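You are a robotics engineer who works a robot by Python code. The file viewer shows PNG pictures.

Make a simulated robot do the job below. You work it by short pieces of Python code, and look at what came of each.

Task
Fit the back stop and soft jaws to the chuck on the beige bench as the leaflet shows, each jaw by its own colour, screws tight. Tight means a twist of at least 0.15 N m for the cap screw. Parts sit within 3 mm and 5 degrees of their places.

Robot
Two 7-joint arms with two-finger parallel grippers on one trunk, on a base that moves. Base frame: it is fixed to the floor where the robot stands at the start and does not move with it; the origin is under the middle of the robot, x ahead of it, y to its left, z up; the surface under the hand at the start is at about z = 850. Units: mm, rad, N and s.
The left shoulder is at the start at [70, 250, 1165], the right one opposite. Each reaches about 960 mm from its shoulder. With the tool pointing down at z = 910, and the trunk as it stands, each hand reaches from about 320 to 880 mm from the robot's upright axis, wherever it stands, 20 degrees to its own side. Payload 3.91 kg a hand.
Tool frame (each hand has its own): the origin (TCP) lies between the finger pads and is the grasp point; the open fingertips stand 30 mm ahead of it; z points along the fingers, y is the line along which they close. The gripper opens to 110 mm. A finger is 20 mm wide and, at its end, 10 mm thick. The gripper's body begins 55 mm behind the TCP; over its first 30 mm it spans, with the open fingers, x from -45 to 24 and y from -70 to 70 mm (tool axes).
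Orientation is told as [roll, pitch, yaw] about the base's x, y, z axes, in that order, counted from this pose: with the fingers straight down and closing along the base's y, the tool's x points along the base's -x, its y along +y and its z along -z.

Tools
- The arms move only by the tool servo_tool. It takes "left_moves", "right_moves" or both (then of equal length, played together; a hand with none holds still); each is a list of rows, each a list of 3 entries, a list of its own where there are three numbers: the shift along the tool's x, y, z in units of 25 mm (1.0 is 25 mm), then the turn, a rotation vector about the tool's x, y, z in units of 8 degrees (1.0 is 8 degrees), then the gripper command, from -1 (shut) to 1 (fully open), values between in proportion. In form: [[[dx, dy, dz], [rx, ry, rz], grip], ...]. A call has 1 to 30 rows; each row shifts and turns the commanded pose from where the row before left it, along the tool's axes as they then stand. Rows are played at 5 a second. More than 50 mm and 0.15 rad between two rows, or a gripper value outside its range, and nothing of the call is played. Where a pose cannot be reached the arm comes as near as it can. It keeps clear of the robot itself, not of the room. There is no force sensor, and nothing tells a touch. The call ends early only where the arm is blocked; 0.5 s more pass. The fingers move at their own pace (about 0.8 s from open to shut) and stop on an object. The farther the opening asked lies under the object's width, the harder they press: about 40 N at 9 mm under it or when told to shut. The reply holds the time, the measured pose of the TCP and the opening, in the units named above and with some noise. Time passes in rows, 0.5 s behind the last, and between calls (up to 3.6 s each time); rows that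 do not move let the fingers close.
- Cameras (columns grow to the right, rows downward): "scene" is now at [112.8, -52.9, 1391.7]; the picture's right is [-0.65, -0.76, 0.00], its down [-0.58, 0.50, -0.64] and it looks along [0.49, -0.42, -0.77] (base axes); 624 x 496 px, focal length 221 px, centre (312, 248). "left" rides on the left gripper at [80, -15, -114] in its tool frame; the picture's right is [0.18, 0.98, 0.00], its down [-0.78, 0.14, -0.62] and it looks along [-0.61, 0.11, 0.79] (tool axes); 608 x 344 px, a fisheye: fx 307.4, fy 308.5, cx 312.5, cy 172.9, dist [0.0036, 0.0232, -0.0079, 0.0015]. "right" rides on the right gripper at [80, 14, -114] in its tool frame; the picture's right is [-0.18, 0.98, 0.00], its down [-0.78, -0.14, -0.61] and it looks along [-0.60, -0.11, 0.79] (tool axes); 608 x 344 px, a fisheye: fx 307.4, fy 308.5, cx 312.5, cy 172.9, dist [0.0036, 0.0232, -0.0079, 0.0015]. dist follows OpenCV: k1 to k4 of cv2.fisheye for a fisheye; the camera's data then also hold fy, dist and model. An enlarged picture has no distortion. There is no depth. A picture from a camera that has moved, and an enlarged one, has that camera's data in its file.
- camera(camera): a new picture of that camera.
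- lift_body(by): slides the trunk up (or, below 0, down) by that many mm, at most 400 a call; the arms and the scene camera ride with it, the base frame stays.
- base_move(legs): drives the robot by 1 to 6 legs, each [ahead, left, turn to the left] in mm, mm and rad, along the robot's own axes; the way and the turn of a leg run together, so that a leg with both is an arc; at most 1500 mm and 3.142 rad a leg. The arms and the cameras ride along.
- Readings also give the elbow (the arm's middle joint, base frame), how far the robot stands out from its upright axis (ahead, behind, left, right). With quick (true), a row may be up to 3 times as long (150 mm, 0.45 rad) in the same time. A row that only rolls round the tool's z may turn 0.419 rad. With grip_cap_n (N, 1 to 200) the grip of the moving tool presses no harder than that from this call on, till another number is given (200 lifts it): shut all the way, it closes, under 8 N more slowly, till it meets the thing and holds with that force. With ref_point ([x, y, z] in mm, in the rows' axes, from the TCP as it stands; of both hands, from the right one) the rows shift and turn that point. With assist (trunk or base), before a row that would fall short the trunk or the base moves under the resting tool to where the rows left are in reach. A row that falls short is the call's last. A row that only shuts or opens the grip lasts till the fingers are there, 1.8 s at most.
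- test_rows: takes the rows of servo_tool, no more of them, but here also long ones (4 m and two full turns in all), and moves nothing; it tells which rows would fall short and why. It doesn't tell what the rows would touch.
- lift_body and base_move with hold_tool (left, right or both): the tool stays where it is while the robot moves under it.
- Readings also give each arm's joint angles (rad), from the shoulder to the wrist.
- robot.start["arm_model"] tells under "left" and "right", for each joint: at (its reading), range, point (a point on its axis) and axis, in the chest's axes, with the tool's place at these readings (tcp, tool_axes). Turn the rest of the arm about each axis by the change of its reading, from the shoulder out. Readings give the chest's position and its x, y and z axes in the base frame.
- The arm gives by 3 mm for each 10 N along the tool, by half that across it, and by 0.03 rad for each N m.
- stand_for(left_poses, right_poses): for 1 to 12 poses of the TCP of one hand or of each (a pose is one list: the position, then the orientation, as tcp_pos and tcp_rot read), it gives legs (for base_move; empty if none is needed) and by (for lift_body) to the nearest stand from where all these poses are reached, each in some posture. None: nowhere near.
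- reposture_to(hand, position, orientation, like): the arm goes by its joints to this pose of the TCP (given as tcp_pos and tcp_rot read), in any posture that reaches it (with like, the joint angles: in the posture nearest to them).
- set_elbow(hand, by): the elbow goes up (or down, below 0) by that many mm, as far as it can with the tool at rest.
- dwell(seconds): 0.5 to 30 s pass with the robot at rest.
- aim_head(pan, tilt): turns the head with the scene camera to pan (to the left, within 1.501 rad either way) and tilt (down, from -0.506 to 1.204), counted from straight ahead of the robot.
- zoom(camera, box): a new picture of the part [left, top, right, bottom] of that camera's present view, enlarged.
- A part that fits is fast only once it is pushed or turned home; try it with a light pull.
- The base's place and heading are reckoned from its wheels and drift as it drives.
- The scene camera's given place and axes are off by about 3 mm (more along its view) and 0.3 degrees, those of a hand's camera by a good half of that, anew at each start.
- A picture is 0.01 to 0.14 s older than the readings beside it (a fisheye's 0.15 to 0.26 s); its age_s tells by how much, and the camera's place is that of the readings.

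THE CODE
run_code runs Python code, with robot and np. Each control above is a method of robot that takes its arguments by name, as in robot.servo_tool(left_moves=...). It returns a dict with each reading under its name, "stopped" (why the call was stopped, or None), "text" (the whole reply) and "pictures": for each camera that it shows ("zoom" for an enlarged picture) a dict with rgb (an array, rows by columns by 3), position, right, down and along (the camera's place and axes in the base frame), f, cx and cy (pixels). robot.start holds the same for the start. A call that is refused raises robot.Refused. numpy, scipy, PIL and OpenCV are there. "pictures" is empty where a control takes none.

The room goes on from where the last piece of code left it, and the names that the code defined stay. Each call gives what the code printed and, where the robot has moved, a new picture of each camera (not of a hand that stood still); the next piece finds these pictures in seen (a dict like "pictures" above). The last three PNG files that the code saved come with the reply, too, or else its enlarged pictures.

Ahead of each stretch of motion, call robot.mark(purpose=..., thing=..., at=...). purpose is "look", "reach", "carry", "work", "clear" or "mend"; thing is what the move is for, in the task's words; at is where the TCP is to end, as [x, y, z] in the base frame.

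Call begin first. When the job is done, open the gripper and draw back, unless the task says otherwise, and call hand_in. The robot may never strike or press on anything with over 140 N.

Request:
begin()

```text
The code runs in /workdir/runs/start0.
time: 0.0
left_tcp_pos: [553.4, -51.6, 1147.5]
left_tcp_rot: [0.001, -0.001, 0.002]
left_finger_gap: 110.1
left_joint angles: [1.932, 0.187, -1.588, 1.499, -1.222, 1.642, -1.817]
left_elbow: [442.1, 303.6, 1304.0]
right_tcp_pos: [349.9, -510.4, 1201.0]
right_tcp_rot: [0.001, 0.0, 0.001]
right_finger_gap: 110.2
right_joint angles: [0.658, 1.792, -0.129, 2.028, -1.15, 1.958, -2.69]
right_elbow: [32.8, -642.4, 1244.6]
trunk travel left (down, up): [-600.0, 340.0]
robot x, y, heading: [0.0, -1.4, -0.001]
stands out: [601.0, 290.0, 366.0, 721.0]
chest position: [3.4, -2.3, 1165.0]
chest axes: [[1.0, 0.0, -0.003], [0.0, 1.0, 0.0019], [0.003, -0.0019, 1.0]]
head pan, tilt: [-0.709, 0.869]
at 0 s; pictures: scene, right, left
```

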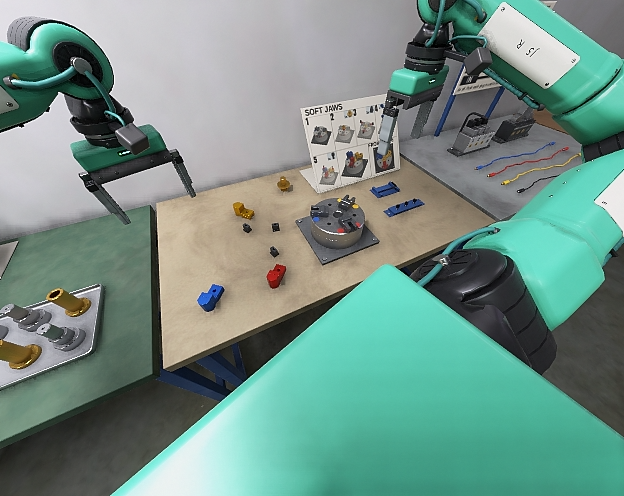

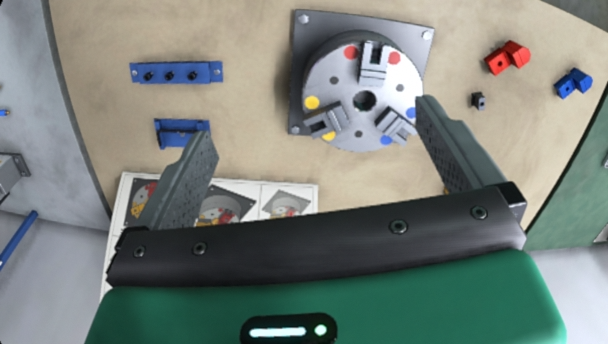

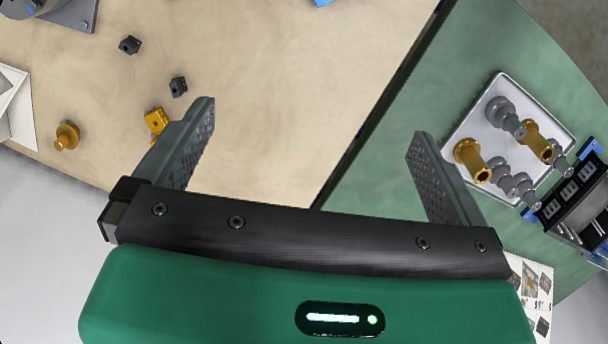

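```python
from PIL import Image
import json
print(robot.start.keys())
def sv(p,name): Image.fromarray(p['rgb']).save(name)
r=robot.zoom(camera='scene',box=[295,90,410,195]); sv(r['pictures']['zoom'],'a.png'); print(r['text'])
print({k:(v if k!='rgb' else v.shape) for k,v in r['pictures']['zoom'].items()})
r=robot.zoom(camera='scene',box=[285,170,435,275]); sv(r['pictures']['zoom'],'b.png')
r=robot.zoom(camera='scene',box=[180,165,310,320]); sv(r['pictures']['zoom'],'c.png')
print(robot.start['arm_model'])
```

```text
dict_keys(['stopped', 'text', 'time', 'left_tcp_pos', 'left_tcp_rot', 'left_finger_gap', 'left_joint angles', 'left_elbow', 'right_tcp_pos', 'right_tcp_rot', 'right_finger_gap', 'right_joint angles', 'right_elbow', 'trunk travel left (down, up)', 'robot x, y, heading', 'stands out', 'chest position', 'chest axes', 'head pan, tilt', 'pictures', 'arm_model'])
4.72 times; it has an f, cx and cy of its own
{'position': array([ 112.8,  -52.9, 1391.7]), 'right': array([-6.507e-01, -7.594e-01,  5.000e-04]), 'down': array([-0.5815,  0.4979, -0.6434]), 'along': array([ 0.4883, -0.4189, -0.7655]), 'f': 1044.4, 'cx': 120.7, 'cy': 746.4, 'age_s': 0.095, 'rgb': (496, 624, 3)}
{'left': {'at': [1.93243, 0.1864, -1.5886, 1.49994, -1.22156, 1.64253, -1.81689], 'range': [[-1.15192, 2.96706], [-0.40143, 2.56563], [-2.56563, 2.56563], [0.03491, 2.51327], [-2.86234, 2.86234], [-2.00713, 2.00713], [-3.00197, 3.00197]], 'point': [[66.5, 176.6, 0.2], [66.5, 252.2, 0.0], [176.7, 274.6, 42.1], [437.3, 307.0, 141.1], [484.3, 197.6, 157.0], [545.6, -45.6, 176.2], [546.0, -45.8, 121.2]], 'axis': [[0.0, -1.0, 0.0019], [-0.3567, 0.0018, 0.9342], [-0.9181, -0.186, -0.3501], [0.3536, 0.0156, -0.9353], [-0.244, 0.9668, -0.0761], [0.9695, 0.245, 0.0047], [-0.0056, 0.0031, 1.0]], 'slides': [False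, False, False, False, False, False, False], 'tcp': [546.7, -46.2, -13.8], 'tool_axes': [[-1.0, -0.0014, -0.0056], [-0.0014, 1.0, -0.0031], [0.0056, -0.0031, -1.0]]}, 'right': {'at': [0.65886, 1.7928, -0.12846, 2.0272, -1.14965, 1.95861, -2.69008], 'range': [[-1.15192, 2.96706], [-0.40143, 2.56563], [-2.56563, 2.56563], [0.03491, 2.51327], [-2.86234, 2.86234], [-2.00713, 2.00713], [-3.00197, 3.00197]], 'point': [[66.5, -172.2, 0.9], [66.5, -247.8, 1.0], [50.3, -364.8, 22.1], [29.6, -638.3, 81.4], [133.1, -608.1, 134.2], [342.2, -506.1, 230.1], [342.4, -506.3, 175.2]], 'axis': [[0.0, -1.0, 0.0019], [-0.7889, -0.0012, -0.6145], [-0.1353, -0.9751, 0.1756], [-0.4934, 0.22, 0.8415], [0.8309, 0.4053, 0.3812], [-0.4365, 0.8997, -0.0053], [0.0053, -0.0033, -1.0]], 'slides': [False, False, False, False, False, False, False], 'tcp': [343.2, -506.7, 40.2], 'tool_axes': [[-1.0, -0.0002, -0.0053], [-0.0002, 1.0, -0.0033], [0.0053, -0.0033, -1.0]]}}
at 0 s; pictures: a.png, b.png, c.png
```

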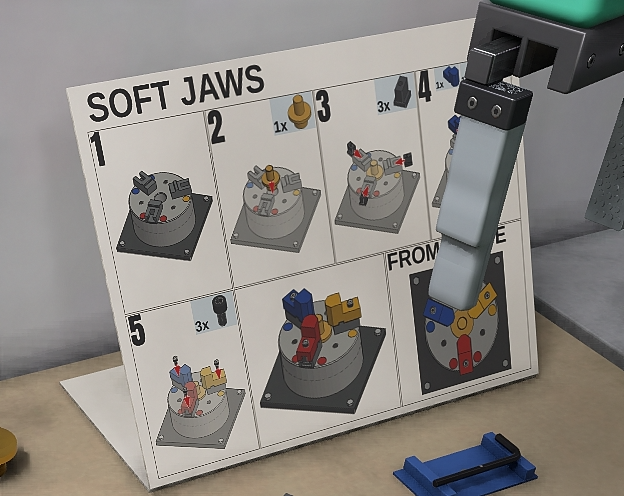

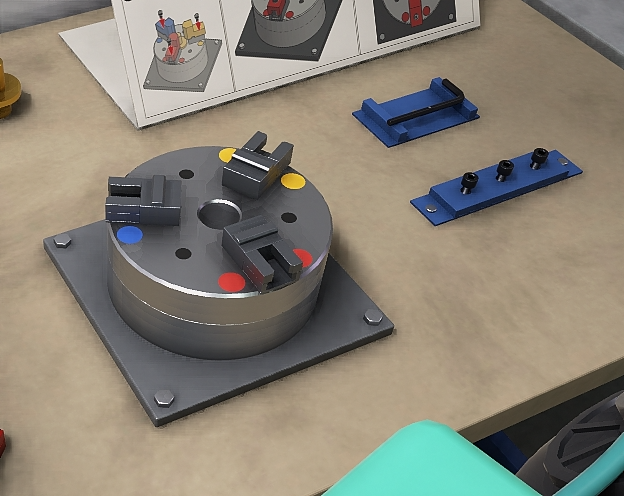

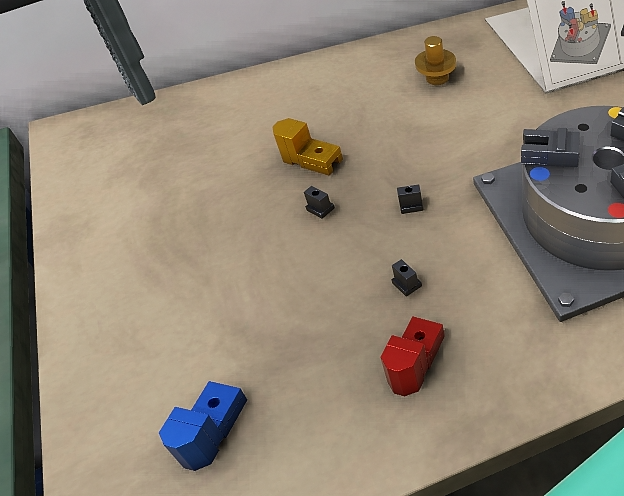

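```python
def Z(cam,box,name=None):
    p=robot.zoom(camera=cam,box=[float(b) for b in box])['pictures']['zoom']
    if name: sv(p,name)
    return p
def up(p,s,name): 
    im=Image.fromarray(p['rgb']); im.resize((int(im.width*s),int(im.height*s)),Image.LANCZOS).save(name)
p=Z('scene',[300,100,385,150]); up(p,2,'a.png')
p=Z('scene',[305,138,405,195]); up(p,2,'b.png')
p=Z('right',[110,165,330,250]); up(p,2,'c.png')
```

```text
at 0 s; pictures: a.png, b.png, c.png
```

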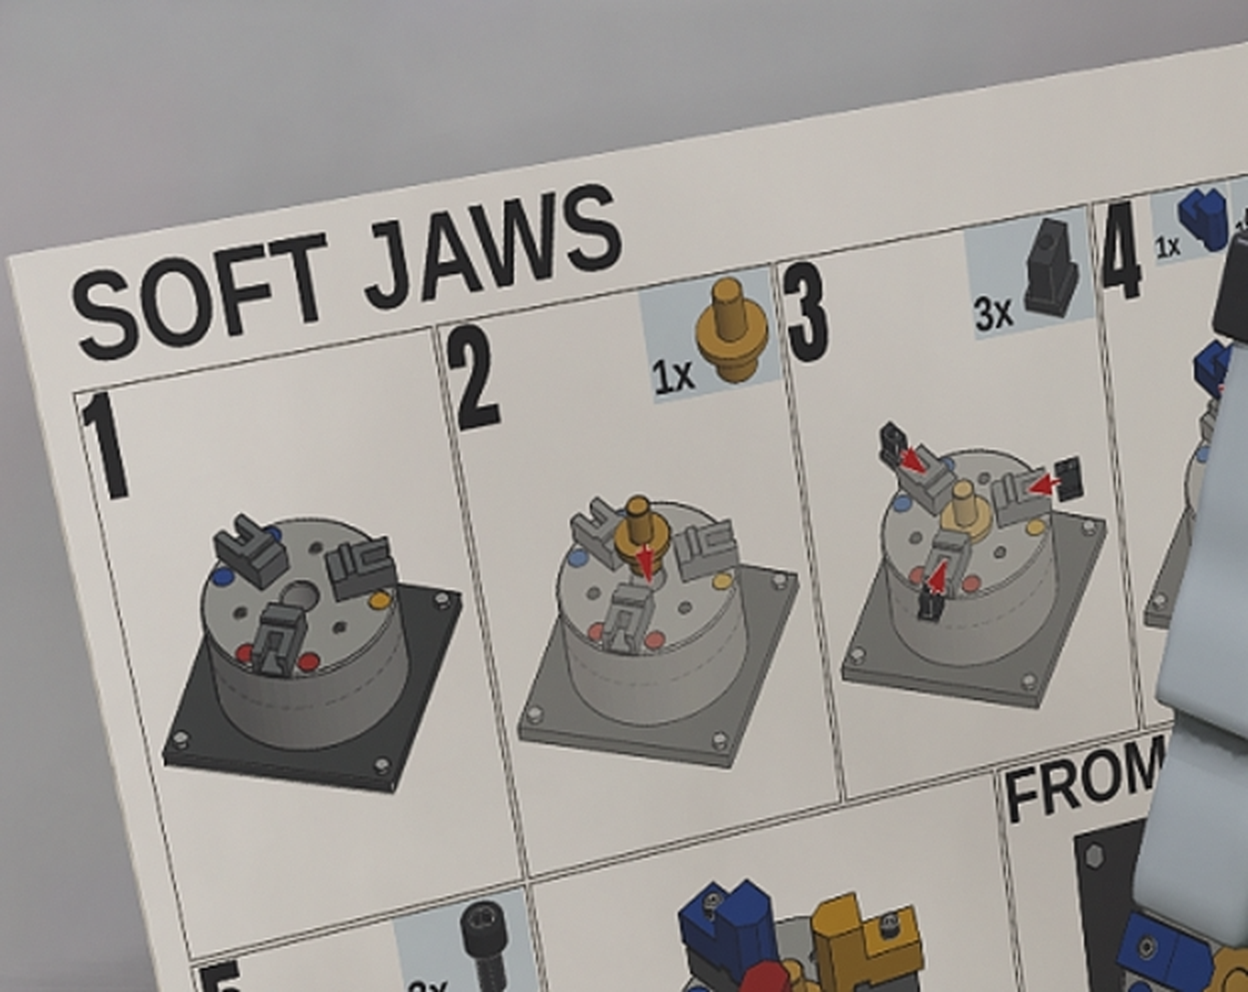

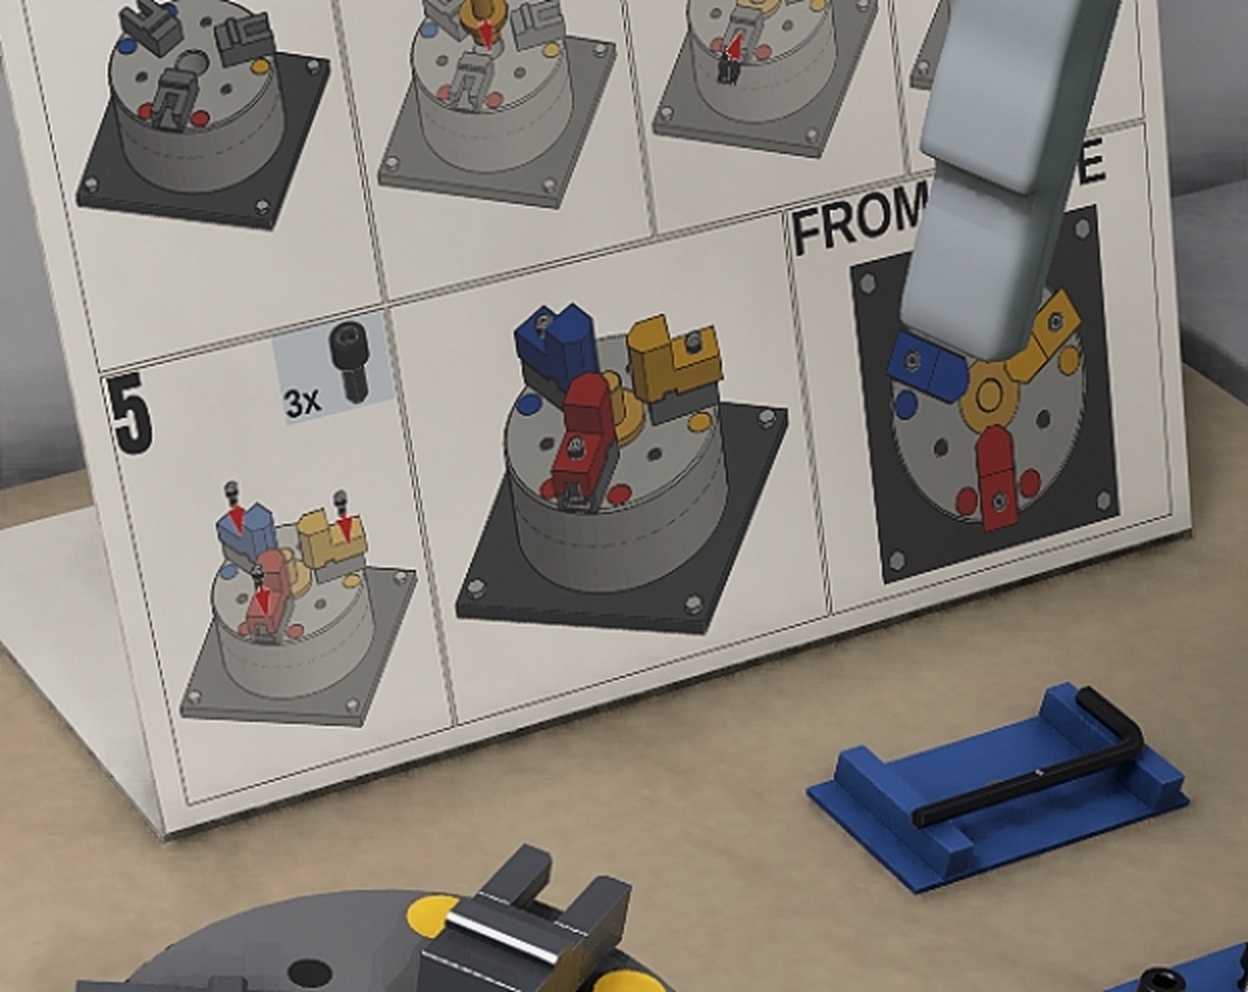

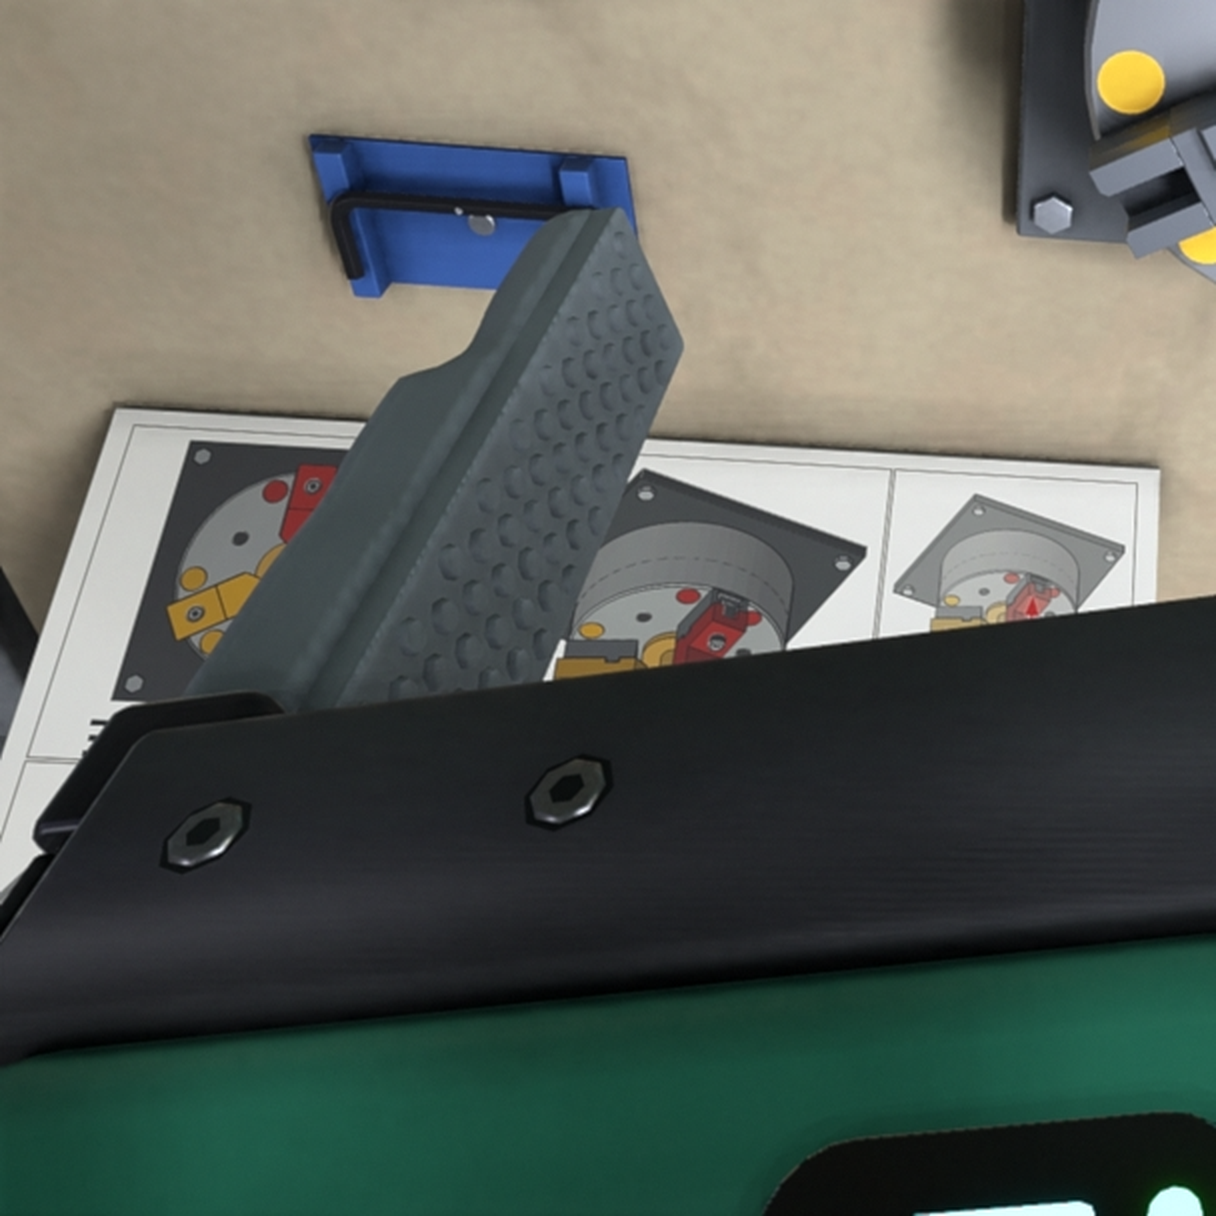

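```python
import cv2
from scipy.spatial.transform import Rotation as Rot
from scipy.optimize import least_squares
np.set_printoptions(precision=2,suppress=True,linewidth=150)
P={}
def ZZ(cam,c,w,name,s=2):
    # zoom centred on c with width w (px of the view)
    asp=496/624 if cam=='scene' else 344/608
    p=Z(cam,[c[0]-w/2,c[1]-w*asp/2,c[0]+w/2,c[1]+w*asp/2]); p['s']=s; P[name]=p
    up(p,s,name+'.png'); return p
def ray(p,u,v):
    s=p.get('s',1); u=(u+.5)/s-.5; v=(v+.5)/s-.5
    d=np.array(p['along'])+np.array(p['right'])*(u-p['cx'])/p['f']+np.array(p['down'])*(v-p['cy'])/p.get('fy',p['f'])
    return np.array(p['position'],float),d/np.linalg.norm(d)
def onz(p,u,v,z):
    o,d=ray(p,u,v); return o+d*(z-o[2])/d[2]
def proj(p,X):
    s=p.get('s',1); X=np.asarray(X,float)-np.array(p['position'])
    a=X@np.array(p['along']); u=p['cx']+p['f']*(X@np.array(p['right']))/a; v=p['cy']+p.get('fy',p['f'])*(X@np.array(p['down']))/a
    return np.stack([(u+.5)*s-.5,(v+.5)*s-.5],-1)
def tri(*obs):
    A=np.zeros((3,3));b=np.zeros(3);R=[]
    for p,u,v in obs:
        o,d=ray(p,u,v);M=np.eye(3)-np.outer(d,d);A+=M;b+=M@o;R.append((o,M))
    X=np.linalg.solve(A,b); return X,[round(float(np.linalg.norm(M@(X-o))),2) for o,M in R]
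p=ZZ('scene',(337,228),104,'s_ch')
p=ZZ('right',(362,85),220,'r_ch'); print({k:(v if k!='rgb' else v.shape) for k,v in p.items()})
print({k:(v if k!='rgb' else v.shape) for k,v in robot.start['pictures']['right'].items()})
```

```text
{'position': array([ 271. , -497.1, 1312.8]), 'right': array([0.18, 0.98, 0.  ]), 'down': array([ 0.78, -0.14,  0.62]), 'along': array([ 0.61, -0.11, -0.79]), 'f': 724.7, 'cx': 156.5, 'cy': 545.8, 'age_s': 0.224, 'rgb': (608, 608, 3), 's': 2}
{'position': array([ 271. , -497.1, 1312.8]), 'right': array([0.18, 0.98, 0.  ]), 'down': array([ 0.78, -0.14,  0.62]), 'along': array([ 0.61, -0.11, -0.79]), 'f': 307.4, 'cx': 312.5, 'cy': 172.9, 'fy': 308.5, 'dist': array([ 0.  ,  0.02, -0.01,  0.  ]), 'model': 'fisheye', 'age_s': 0.224, 'rgb': (344, 608, 3)}
at 0 s; pictures: s_ch.png, r_ch.png
```

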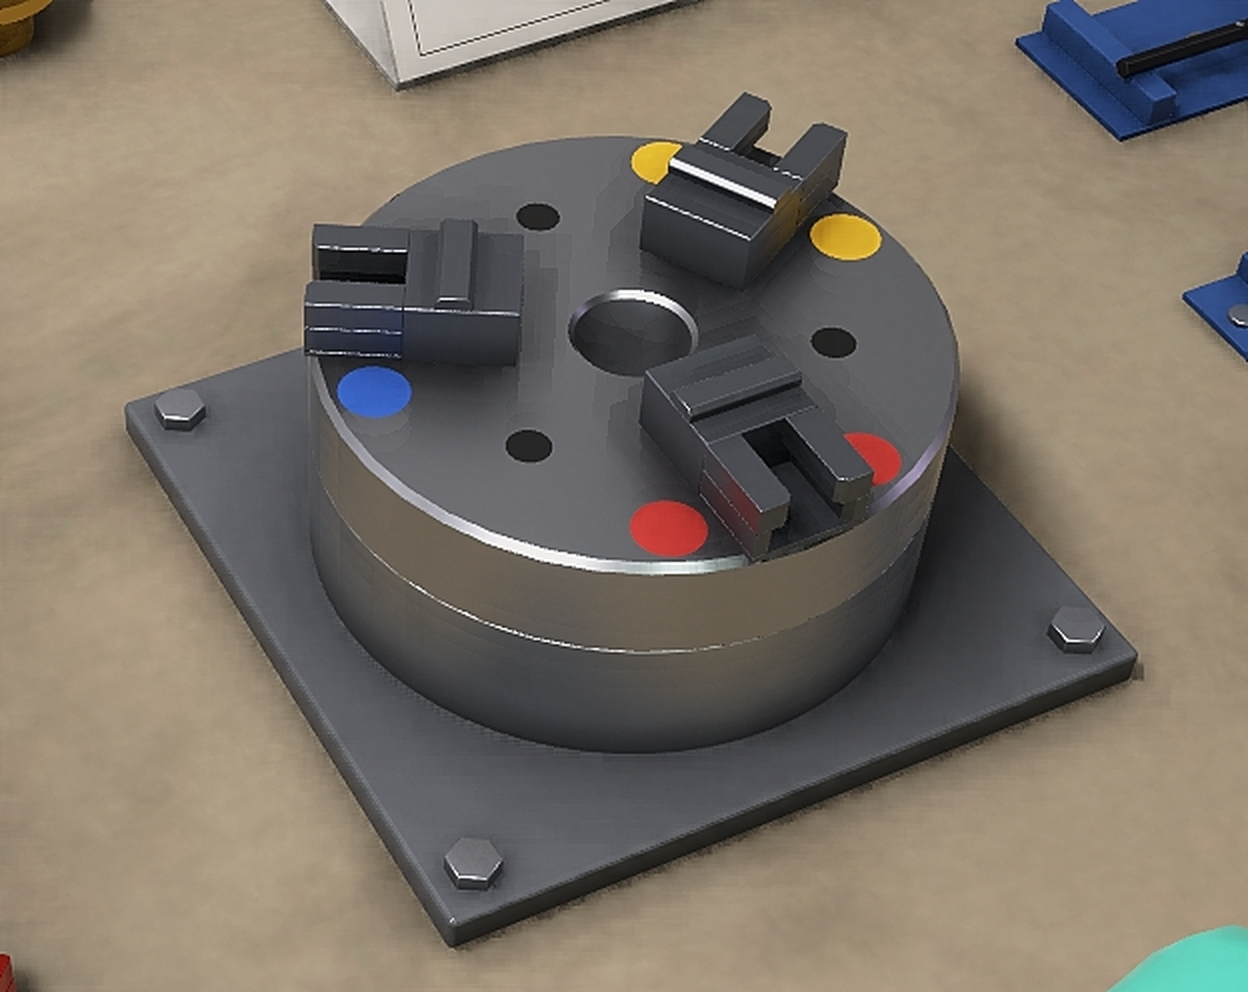

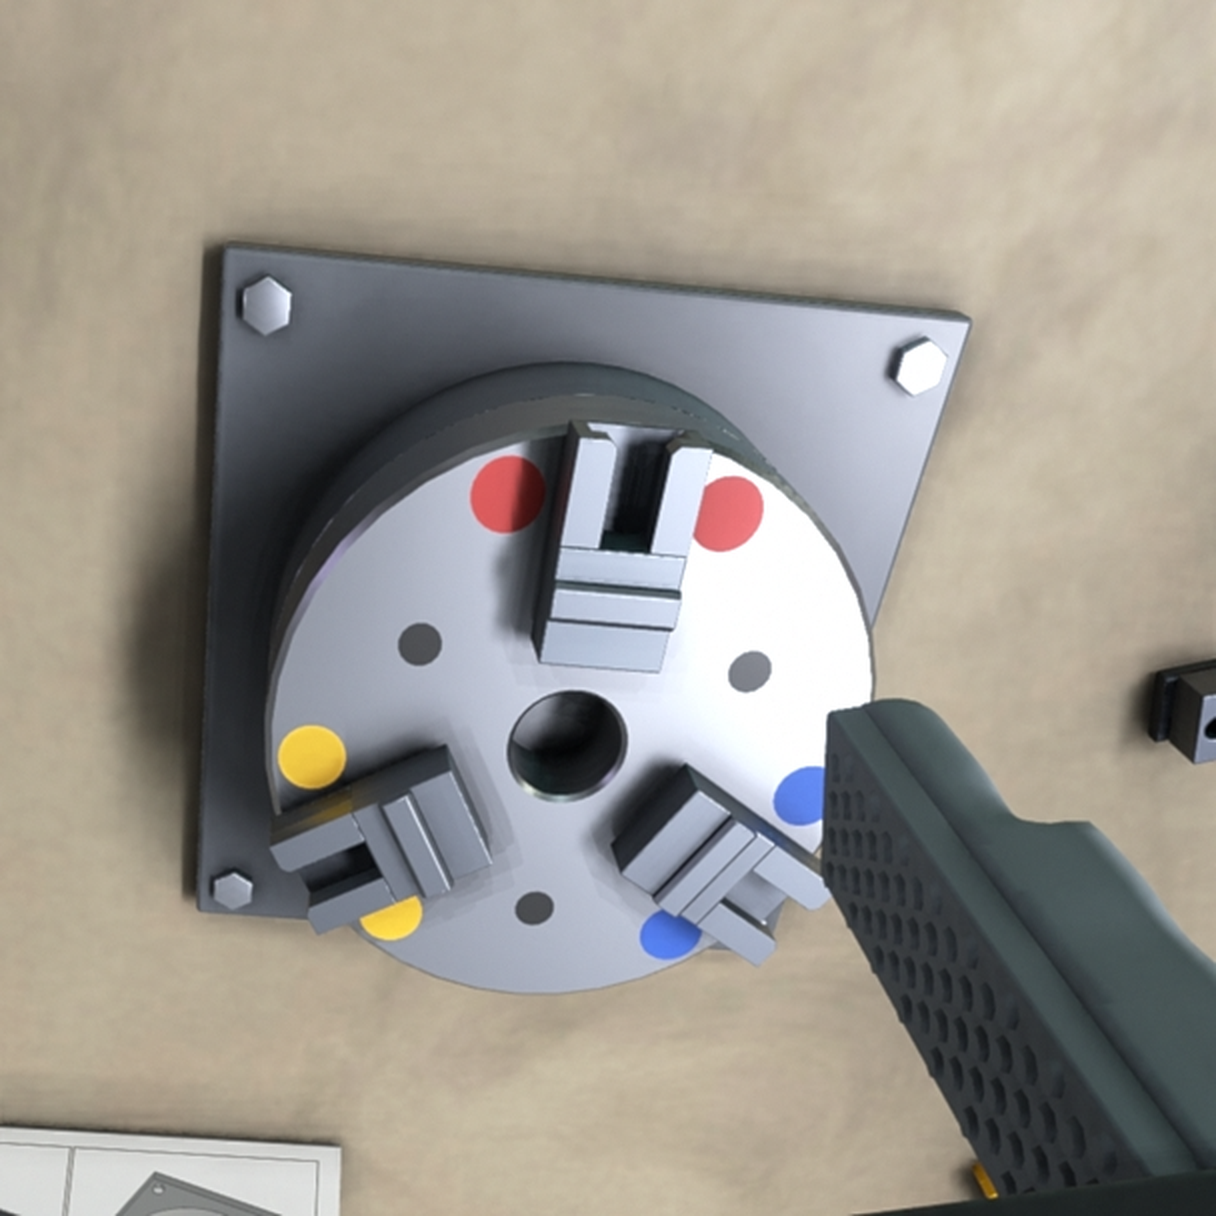

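```python
s=P['s_ch'];r=P['r_ch']
pts={'dot_rb':((529,446),(749,671)),'dot_ry':((834,342),(420,644)),'dot_by':((538,216),(534,908)),
'redL':((668,528),(727,513)),'yelR':((845,237),(312,757)),'hole':((633,333),(568,745)),
'boltNL':((473,859),(921,366)),'boltNR':((1077,625),(266,305)),
'cornerNL':((453,921),(971,319)),'cornerNR':((1137,655),(225,246)),
'red_in_L':((644,372),(661,671)),'red_in_R':((754,336),(539,662)),
'yel_in_a':((644,196),(492,864)),'yel_in_b':((750,241),(444,770)),
'blu_in_a':((519,313),(694,788)),'blu_in_b':((523,236),(621,873))}
for k,(a,b) in pts.items(): print(k,*tri((s,*a),(r,*b)))
ZZ('scene',(250,215),104,'s_p1');ZZ('scene',(245,280),104,'s_p2');ZZ('scene',(398,197),80,'s_p3')
```

```text
dot_rb [ 444.49 -406.4   929.63] [1.64, 1.64]
dot_ry [ 421.43 -493.99  929.11] [1.81, 1.81]
dot_by [ 509.21 -470.75  928.94] [1.38, 1.38]
redL [ 401.08 -412.15  930.06] [1.92, 1.92]
yelR [ 449.05 -528.76  928.1 ] [1.75, 1.75]
hole [ 457.9  -456.61  929.06] [1.79, 1.79]
boltNL [ 392.11 -343.61  864.77] [2.16, 2.16]
boltNR [ 345.07 -522.43  863.24] [2.64, 2.64]
cornerNL [ 383.44 -329.25  860.4 ] [2.22, 2.22]
cornerNR [ 329.86 -530.9   857.94] [2.7, 2.7]
red_in_L [ 432.77 -433.08  946.73] [1.66, 1.66]
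red_in_R [ 424.92 -464.24  945.98] [1.58, 1.58]
yel_in_a [ 482.23 -482.46  945.89] [1.53, 1.53]
yel_in_b [ 452.24 -492.28  943.95] [1.96, 1.96]
blu_in_a [ 468.83 -424.95  946.19] [2.05, 2.05]
blu_in_b [ 491.02 -446.39  946.45] [1.2, 1.2]
at 0 s; pictures: s_p1.png, s_p2.png, s_p3.png
```

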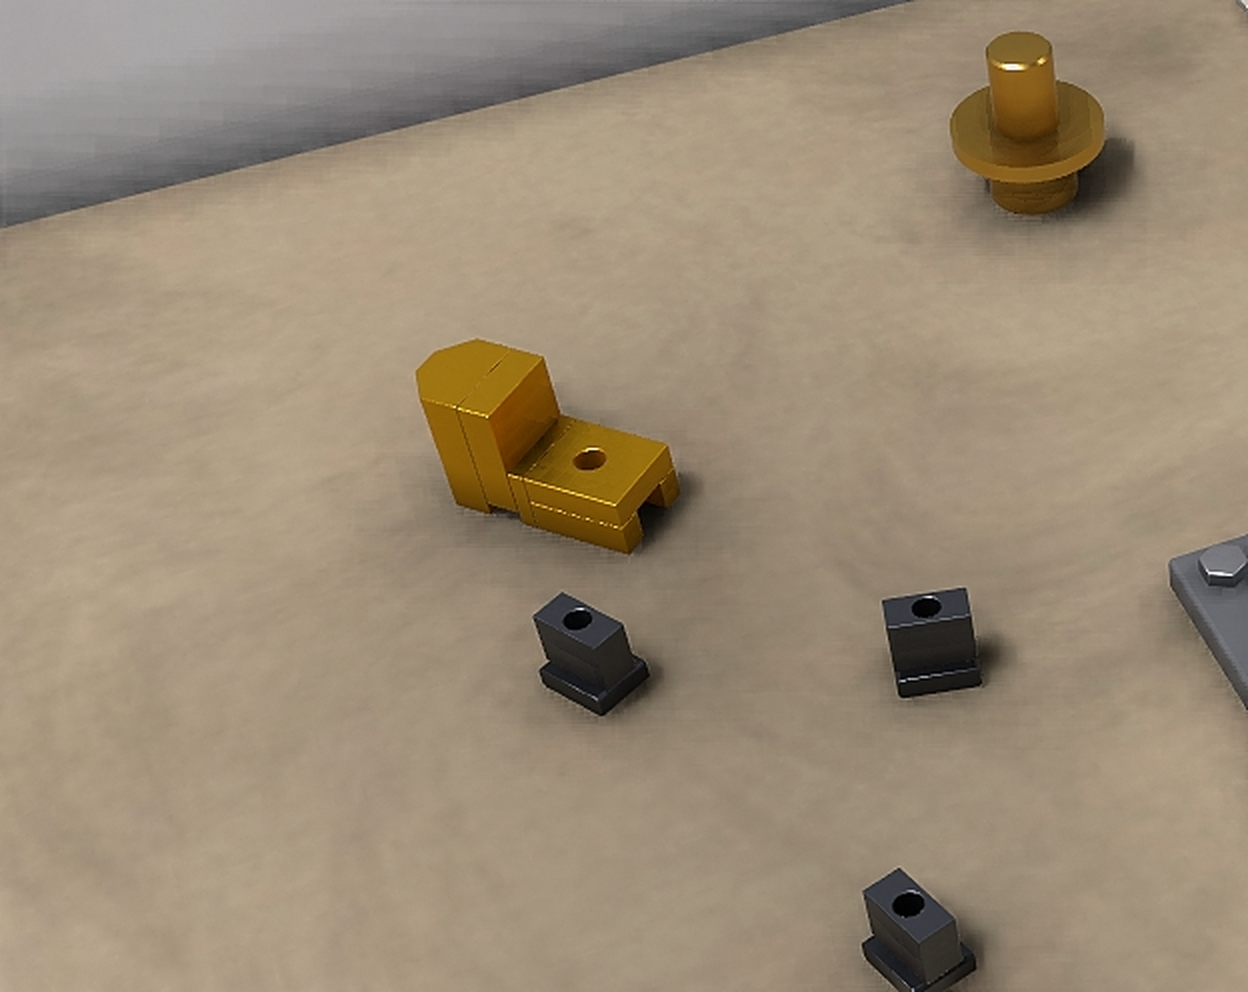

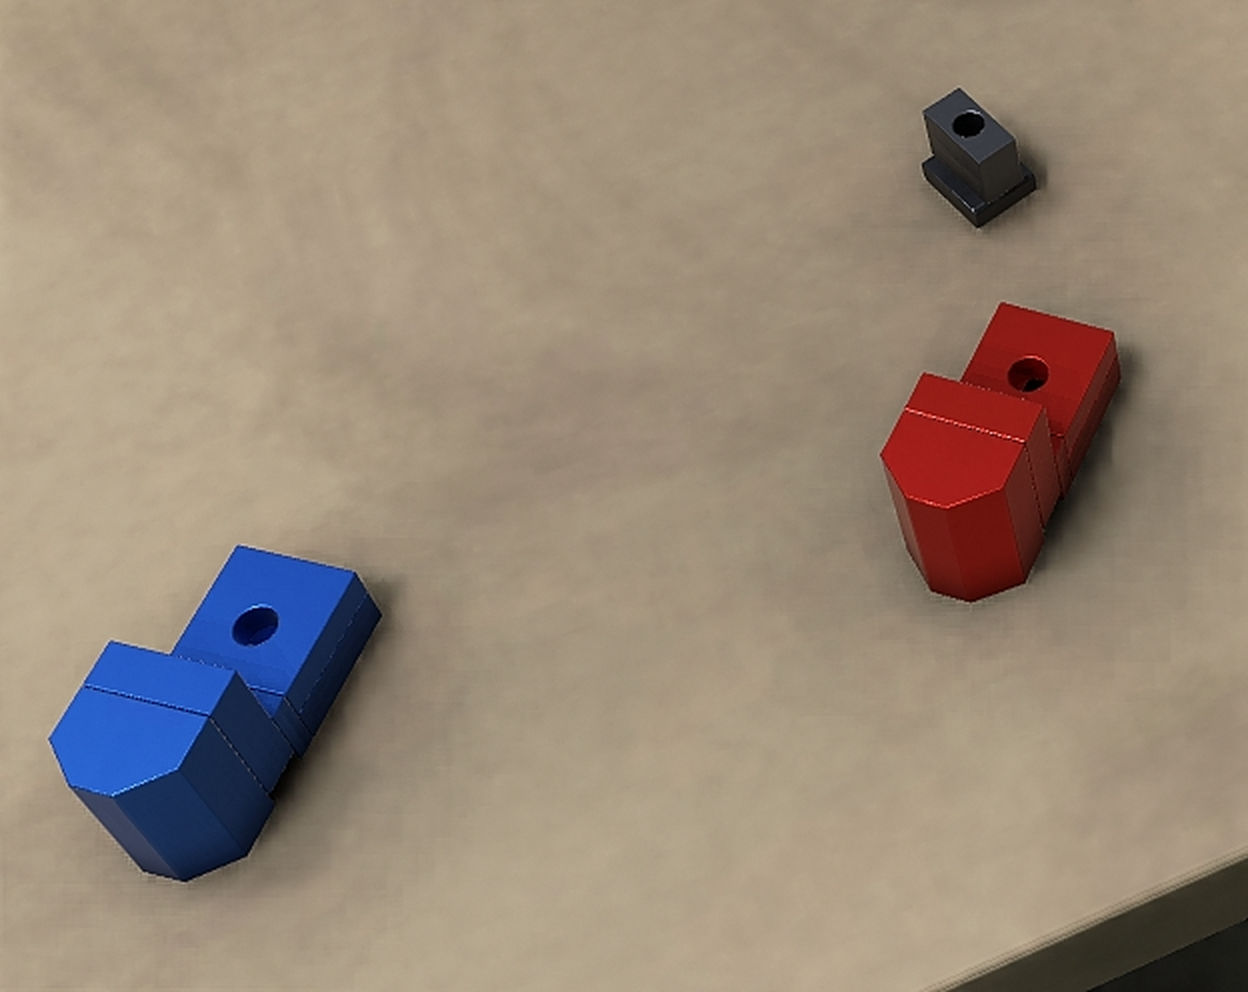

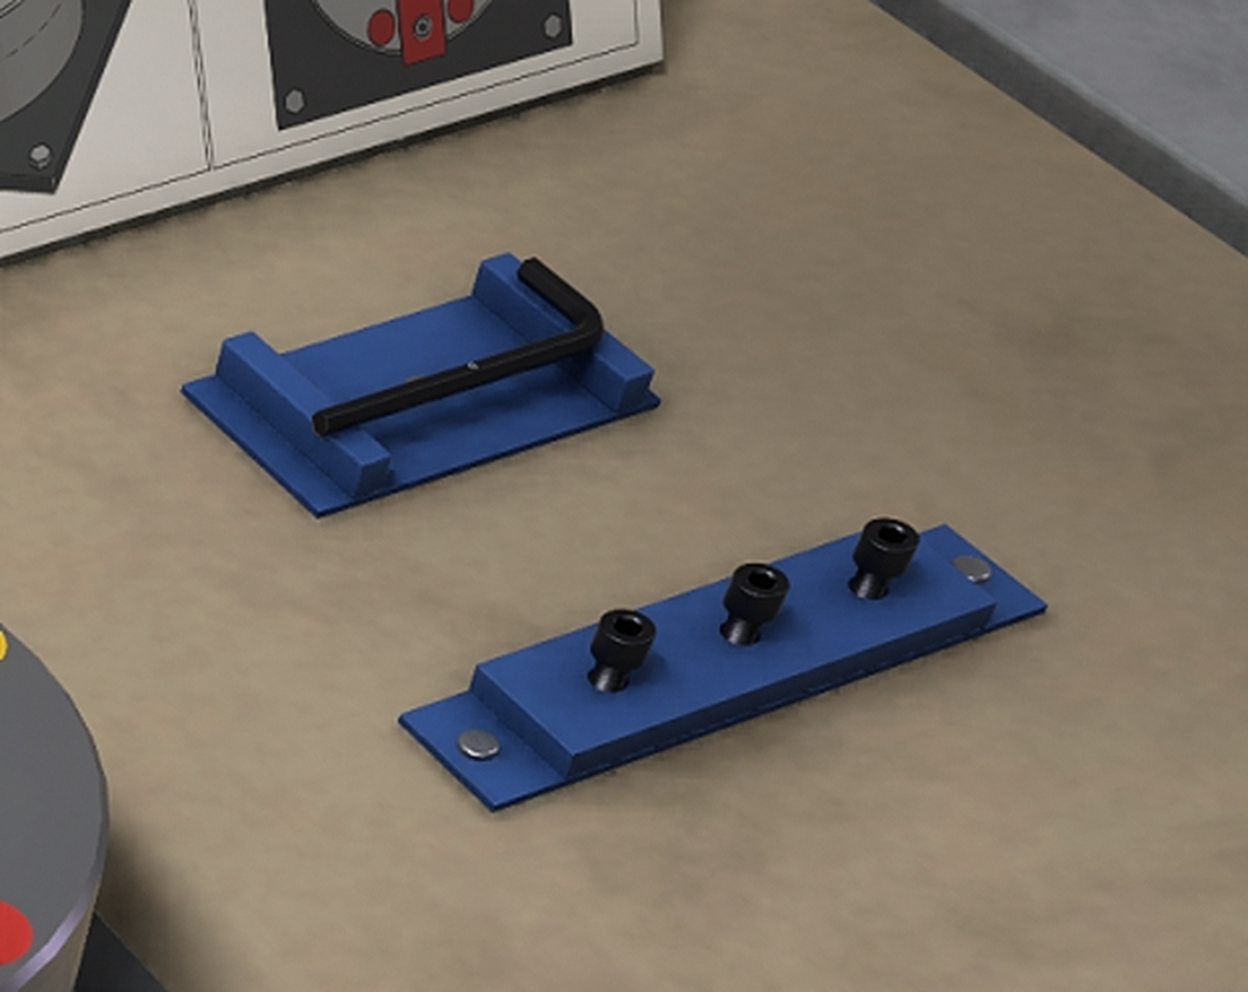

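```python
ZZ('right',(178,100),130,'r_p3');ZZ('right',(525,80),150,'r_p2');ZZ('left',(120,90),170,'l_p1')
```

```text
at 0 s; pictures: r_p3.png, r_p2.png, l_p1.png
```

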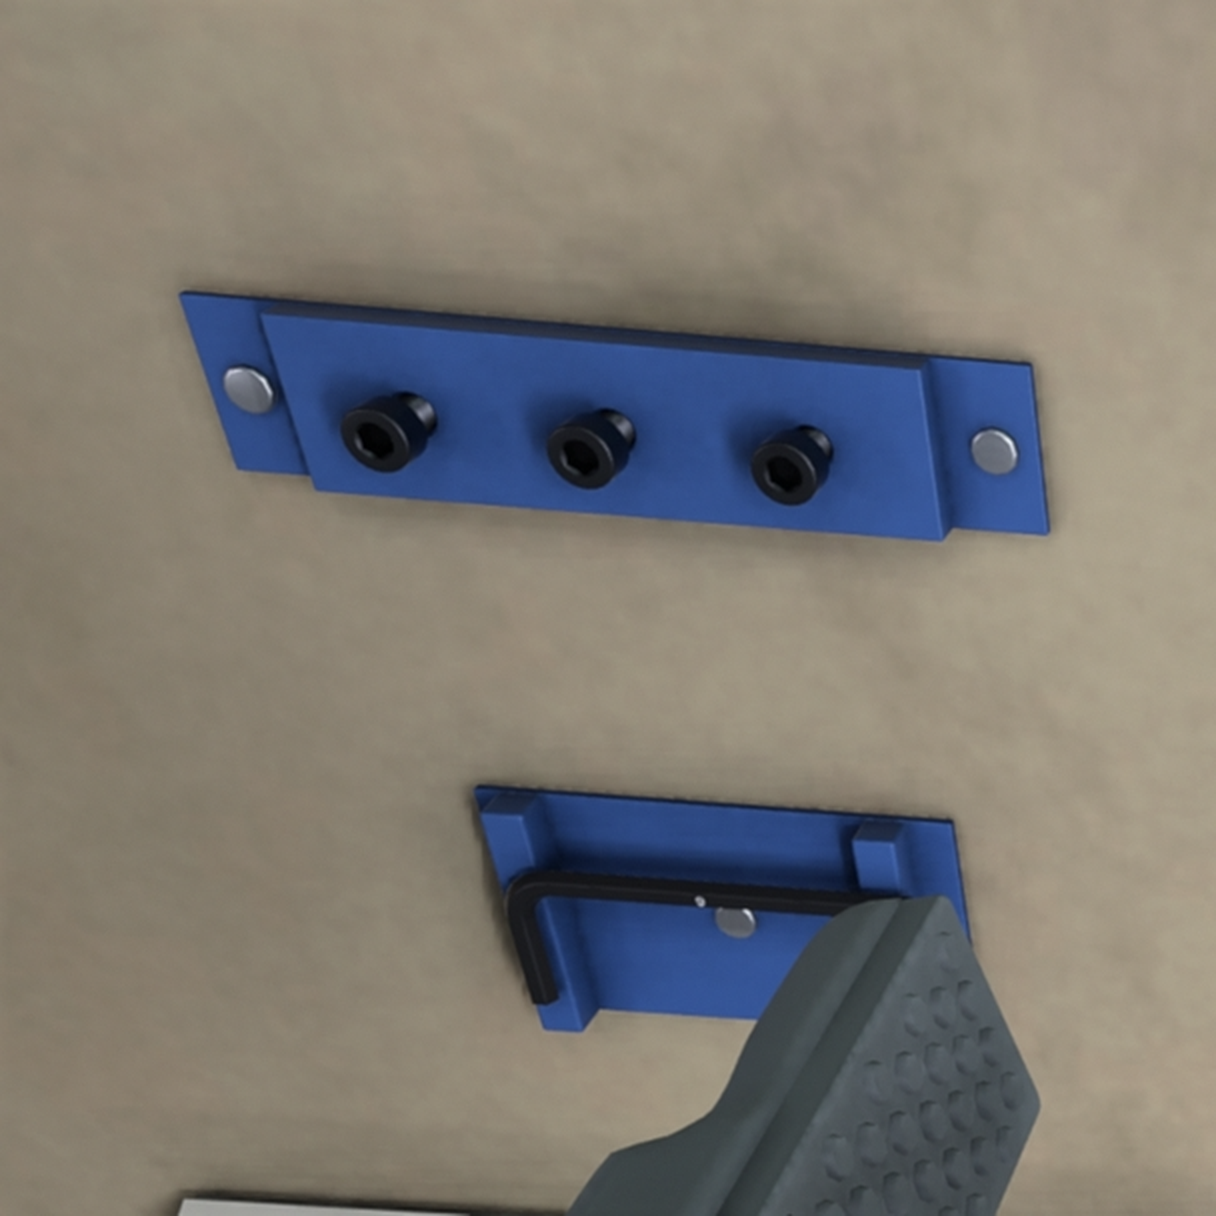

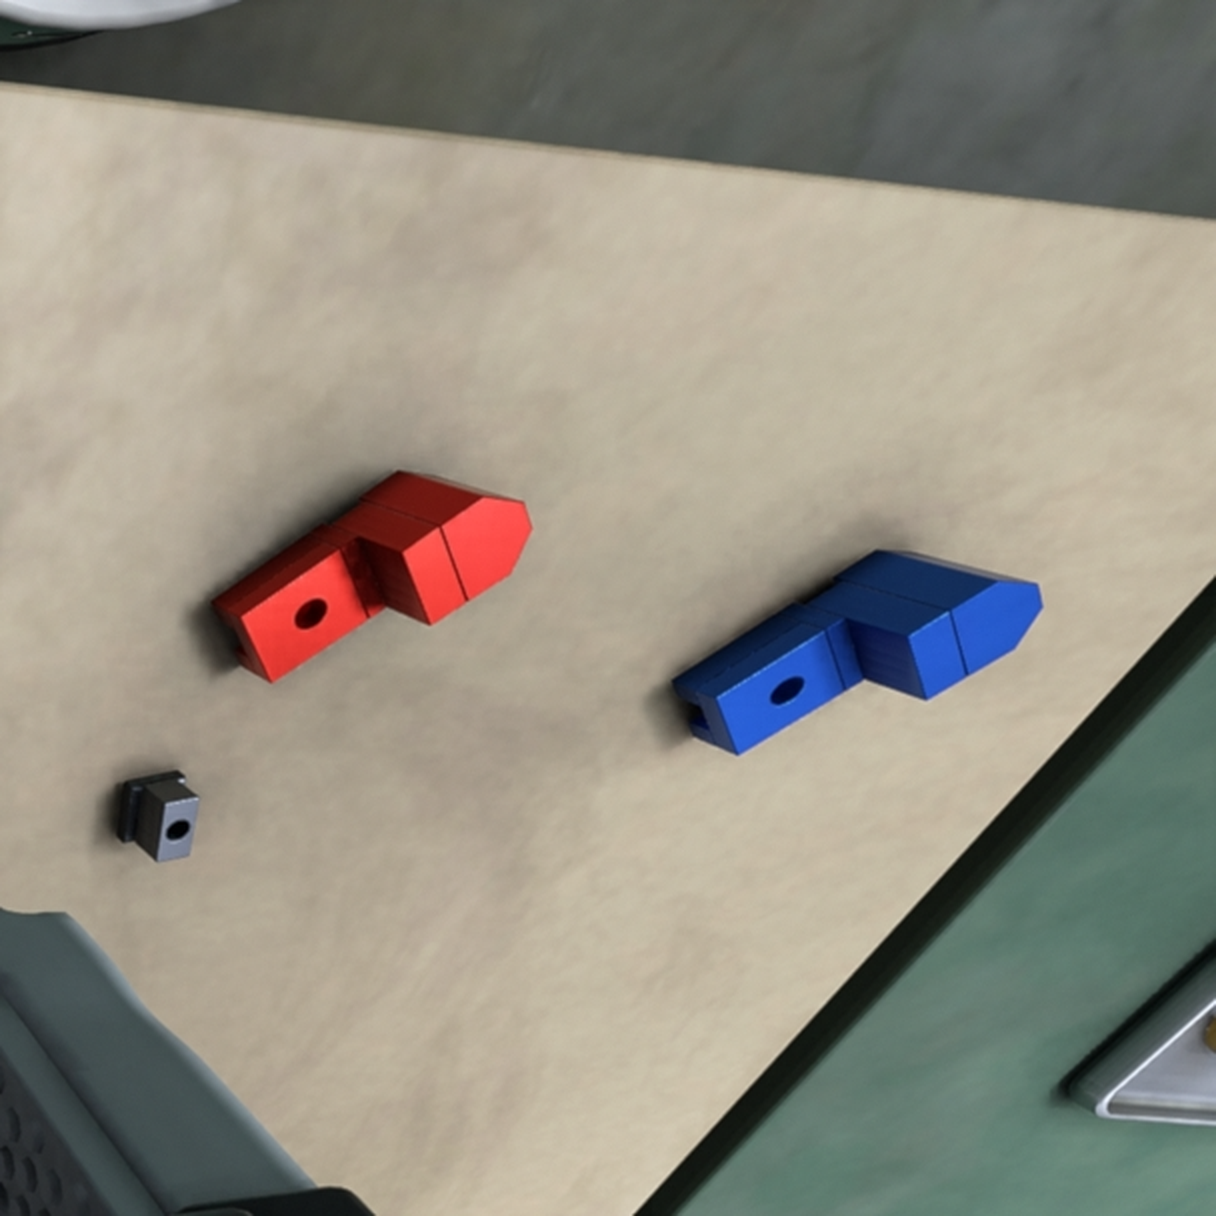

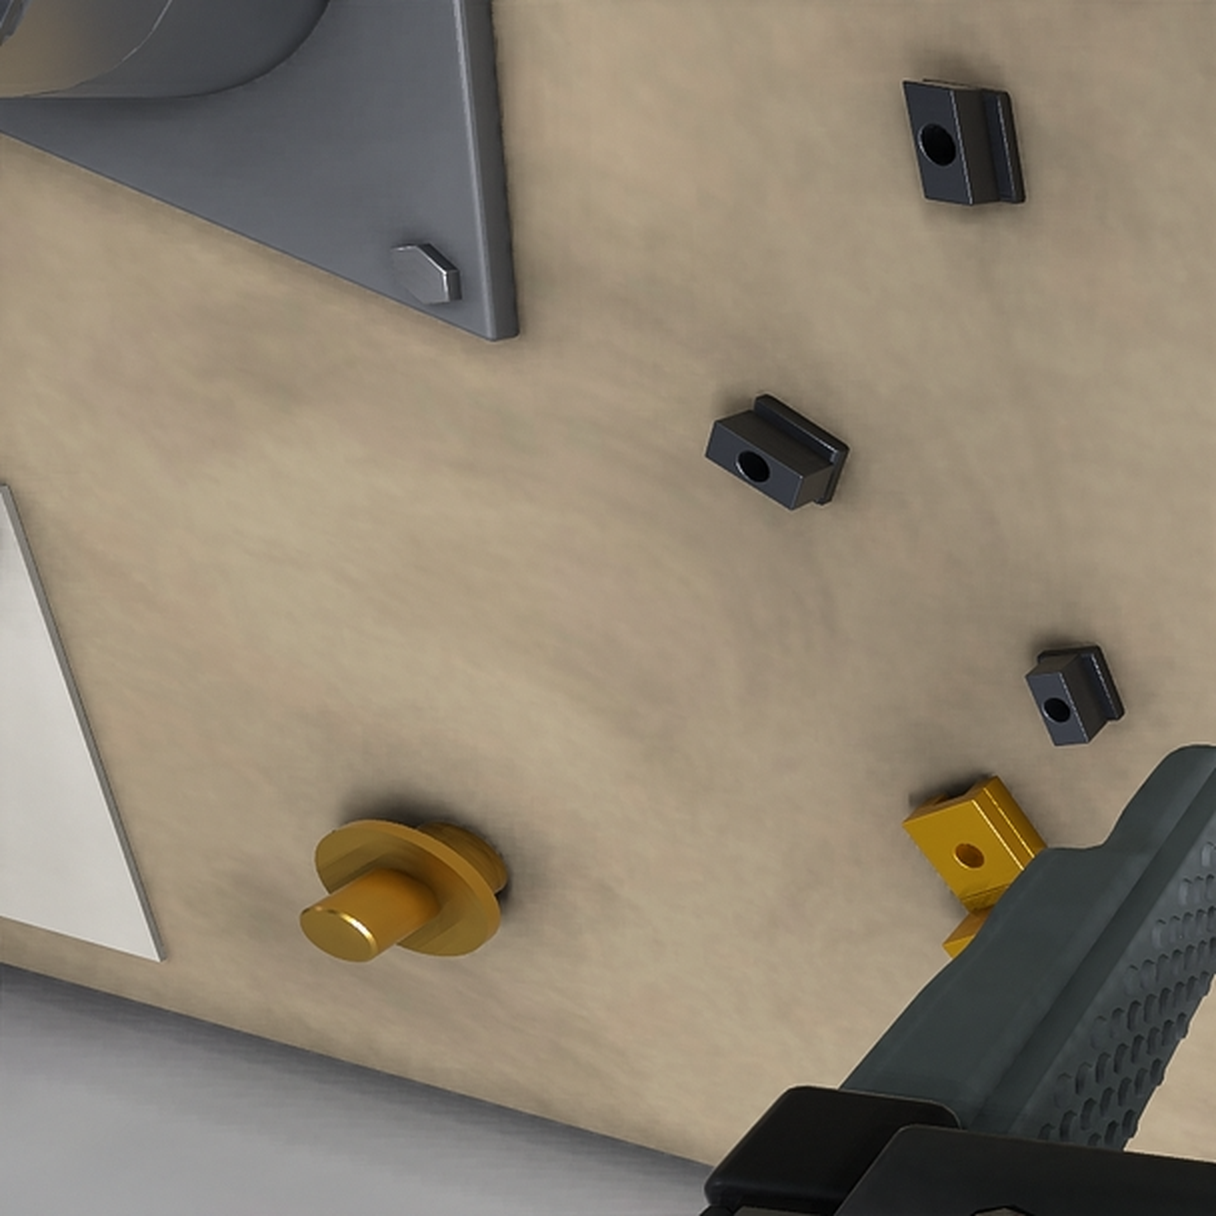

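```python
s1,s2,s3,r2,r3,l1=[P[k] for k in ['s_p1','s_p2','s_p3','r_p2','r_p3','l_p1']]
T={}
def t(k,*o): X,e=tri(*o); T[k]=X; print(k,X,e)
t('stop_top',(s1,1019,49),(l1,338,935))
t('stop_flange',(s1,1027,123),(l1,407,892))
t('nutA',(s1,577,619),(l1,1056,710))
t('nutB',(s1,926,606),(l1,753,466))
t('nutC',(s1,908,904),(l1,937,144))
t('nutC_r',(s2,968,123),(r2,177,829))
t('nutC_rl',(l1,937,144),(r2,177,829))
t('yel_hole',(s1,589,459),(l1,969,856))
t('red_hole',(s2,1028,374),(r2,311,613))
t('blu_hole',(s2,255,625),(r2,787,690))
t('red_o1',(s2,1002,302),(r2,272,683))
t('red_o2',(s2,1114,332),(r2,241,617))
t('red_t1',(s2,924,373),(r2,430,625))
t('red_t2',(s2,1042,404),(r2,402,552))
t('red_n1',(s2,904,495),(r2,532,528))
t('red_n2',(s2,947,508),(r2,524,502))
t('blu_o1',(s2,238,545),(r2,738,754))
t('blu_o2',(s2,355,572),(r2,714,699))
t('blu_t1',(s2,111,641),(r2,926,700))
t('blu_t2',(s2,235,671),(r2,910,636))
t('blu_n1',(s2,71,786),(r2,1043,606))
t('blu_n2',(s2,113,797),(r2,1038,584))
t('scr1',(s3,628,624),(r3,783,472))
t('scr2',(s3,761,578),(r3,581,456))
t('scr3',(s3,892,533),(r3,375,439))
t('hold_c1',(s3,494,808),(r3,1030,365))
t('hold_c2',(s3,1047,606),(r3,181,294))
t('hold_t1',(s3,575,755),(r3,921,369))
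t('key_dot',(s3,473,365),(r3,700,902))
t('key_short',(s3,527,266),(r3,543,1000))
t('rest_c',(s3,319,515),(r3,952,821))
t('rest_c2',(s3,660,402),(r3,476,787))
t('boltFL',(P['s_ch'],180,407),(l1,420,275))
for k,(p,pp) in {'A':(s1,[(562,593),(534,616),(595,648),(623,624)]),'B':(s1,[(882,600),(888,628),(971,615),(965,588)]),'C':(s2,[(959,88),(923,111),(979,162),(1016,138)])}.items():
    Q=np.array([onz(p,*q,T['nut'+k][2]) for q in pp]); print(k,Q,np.linalg.norm(Q-np.roll(Q,1,0),axis=1))
```

```text
stop_top [ 771.91 -466.75  902.9 ] [1.57, 1.57]
stop_flange [ 771.16 -465.89  875.21] [1.96, 1.96]
nutA [ 660.35 -231.33  875.06] [1.52, 1.52]
nutB [ 601.17 -307.89  875.11] [1.64, 1.64]
nutC [ 514.32 -242.7   875.54] [1.51, 1.51]
nutC_r [ 514.59 -245.08  873.91] [1.58, 1.58]
nutC_rl [ 514.78 -243.65  870.06] [0.16, 0.16]
yel_hole [ 723.71 -270.27  869.64] [1.58, 1.58]
red_hole [ 444.25 -213.77  869.53] [1.64, 1.64]
blu_hole [499.7  -45.43 870.75] [1.33, 1.33]
red_o1 [ 466.1  -221.08  869.48] [1.27, 1.27]
red_o2 [ 441.3  -236.55  869.27] [1.38, 1.38]
red_t1 [ 446.23 -189.23  891.3 ] [1.4, 1.4]
red_t2 [ 421.58 -204.74  891.4 ] [1.61, 1.61]
red_n1 [ 421.3  -167.82  891.78] [1.73, 1.73]
red_n2 [ 412.74 -173.1   891.8 ] [1.43, 1.43]
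blu_o1 [521.66 -51.29 870.47] [1.23, 1.23]
blu_o2 [498.84 -68.18 869.75] [1.04, 1.04]
blu_t1 [499.86 -21.06 892.65] [1.02, 1.02]
blu_t2 [476.05 -37.86 892.92] [1.05, 1.05]
blu_n1 [473.21  -1.57 892.95] [0.99, 0.99]
blu_n2 [465.57  -7.01 892.78] [0.93, 0.93]
scr1 [ 390.98 -710.24  873.21] [2.79, 2.79]
scr2 [ 380.7  -749.    873.12] [2.81, 2.81]
scr3 [ 370.16 -787.98  873.16] [2.83, 2.83]
hold_c1 [ 385.57 -662.25  847.63] [2.41, 2.41]
hold_c2 [ 341.45 -826.87  848.58] [2.78, 2.78]
hold_t1 [ 379.95 -681.21  856.98] [2.25, 2.25]
key_dot [ 485.34 -779.69  863.2 ] [2.02, 2.02]
key_short [ 506.39 -833.29  859.  ] [2.11, 2.11]
rest_c [ 483.58 -720.96  845.7 ] [2.02, 2.02]
rest_c2 [ 455.45 -828.59  845.43] [2.36, 2.36]
boltFL [ 570.08 -389.41  864.67] [1.08, 1.08]
A [[ 673.23 -234.99  875.06]
 [ 670.1  -224.42  875.06]
 [ 647.91 -230.91  875.06]
 [ 651.18 -241.63  875.06]] [23.03 11.03 23.12 11.2 ]
B [[ 612.35 -301.69  875.11]
 [ 601.91 -296.67  875.11]
 [ 591.18 -317.16  875.11]
 [ 601.22 -322.16  875.11]] [23.3  11.58 23.13 11.22]
C [[ 526.48 -249.34  875.54]
 [ 526.01 -238.04  875.54]
 [ 502.91 -239.39  875.54]
 [ 503.3  -250.89  875.54]] [23.23 11.31 23.14 11.51]
at 0 s; pictures: none, as the robot has not moved
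```

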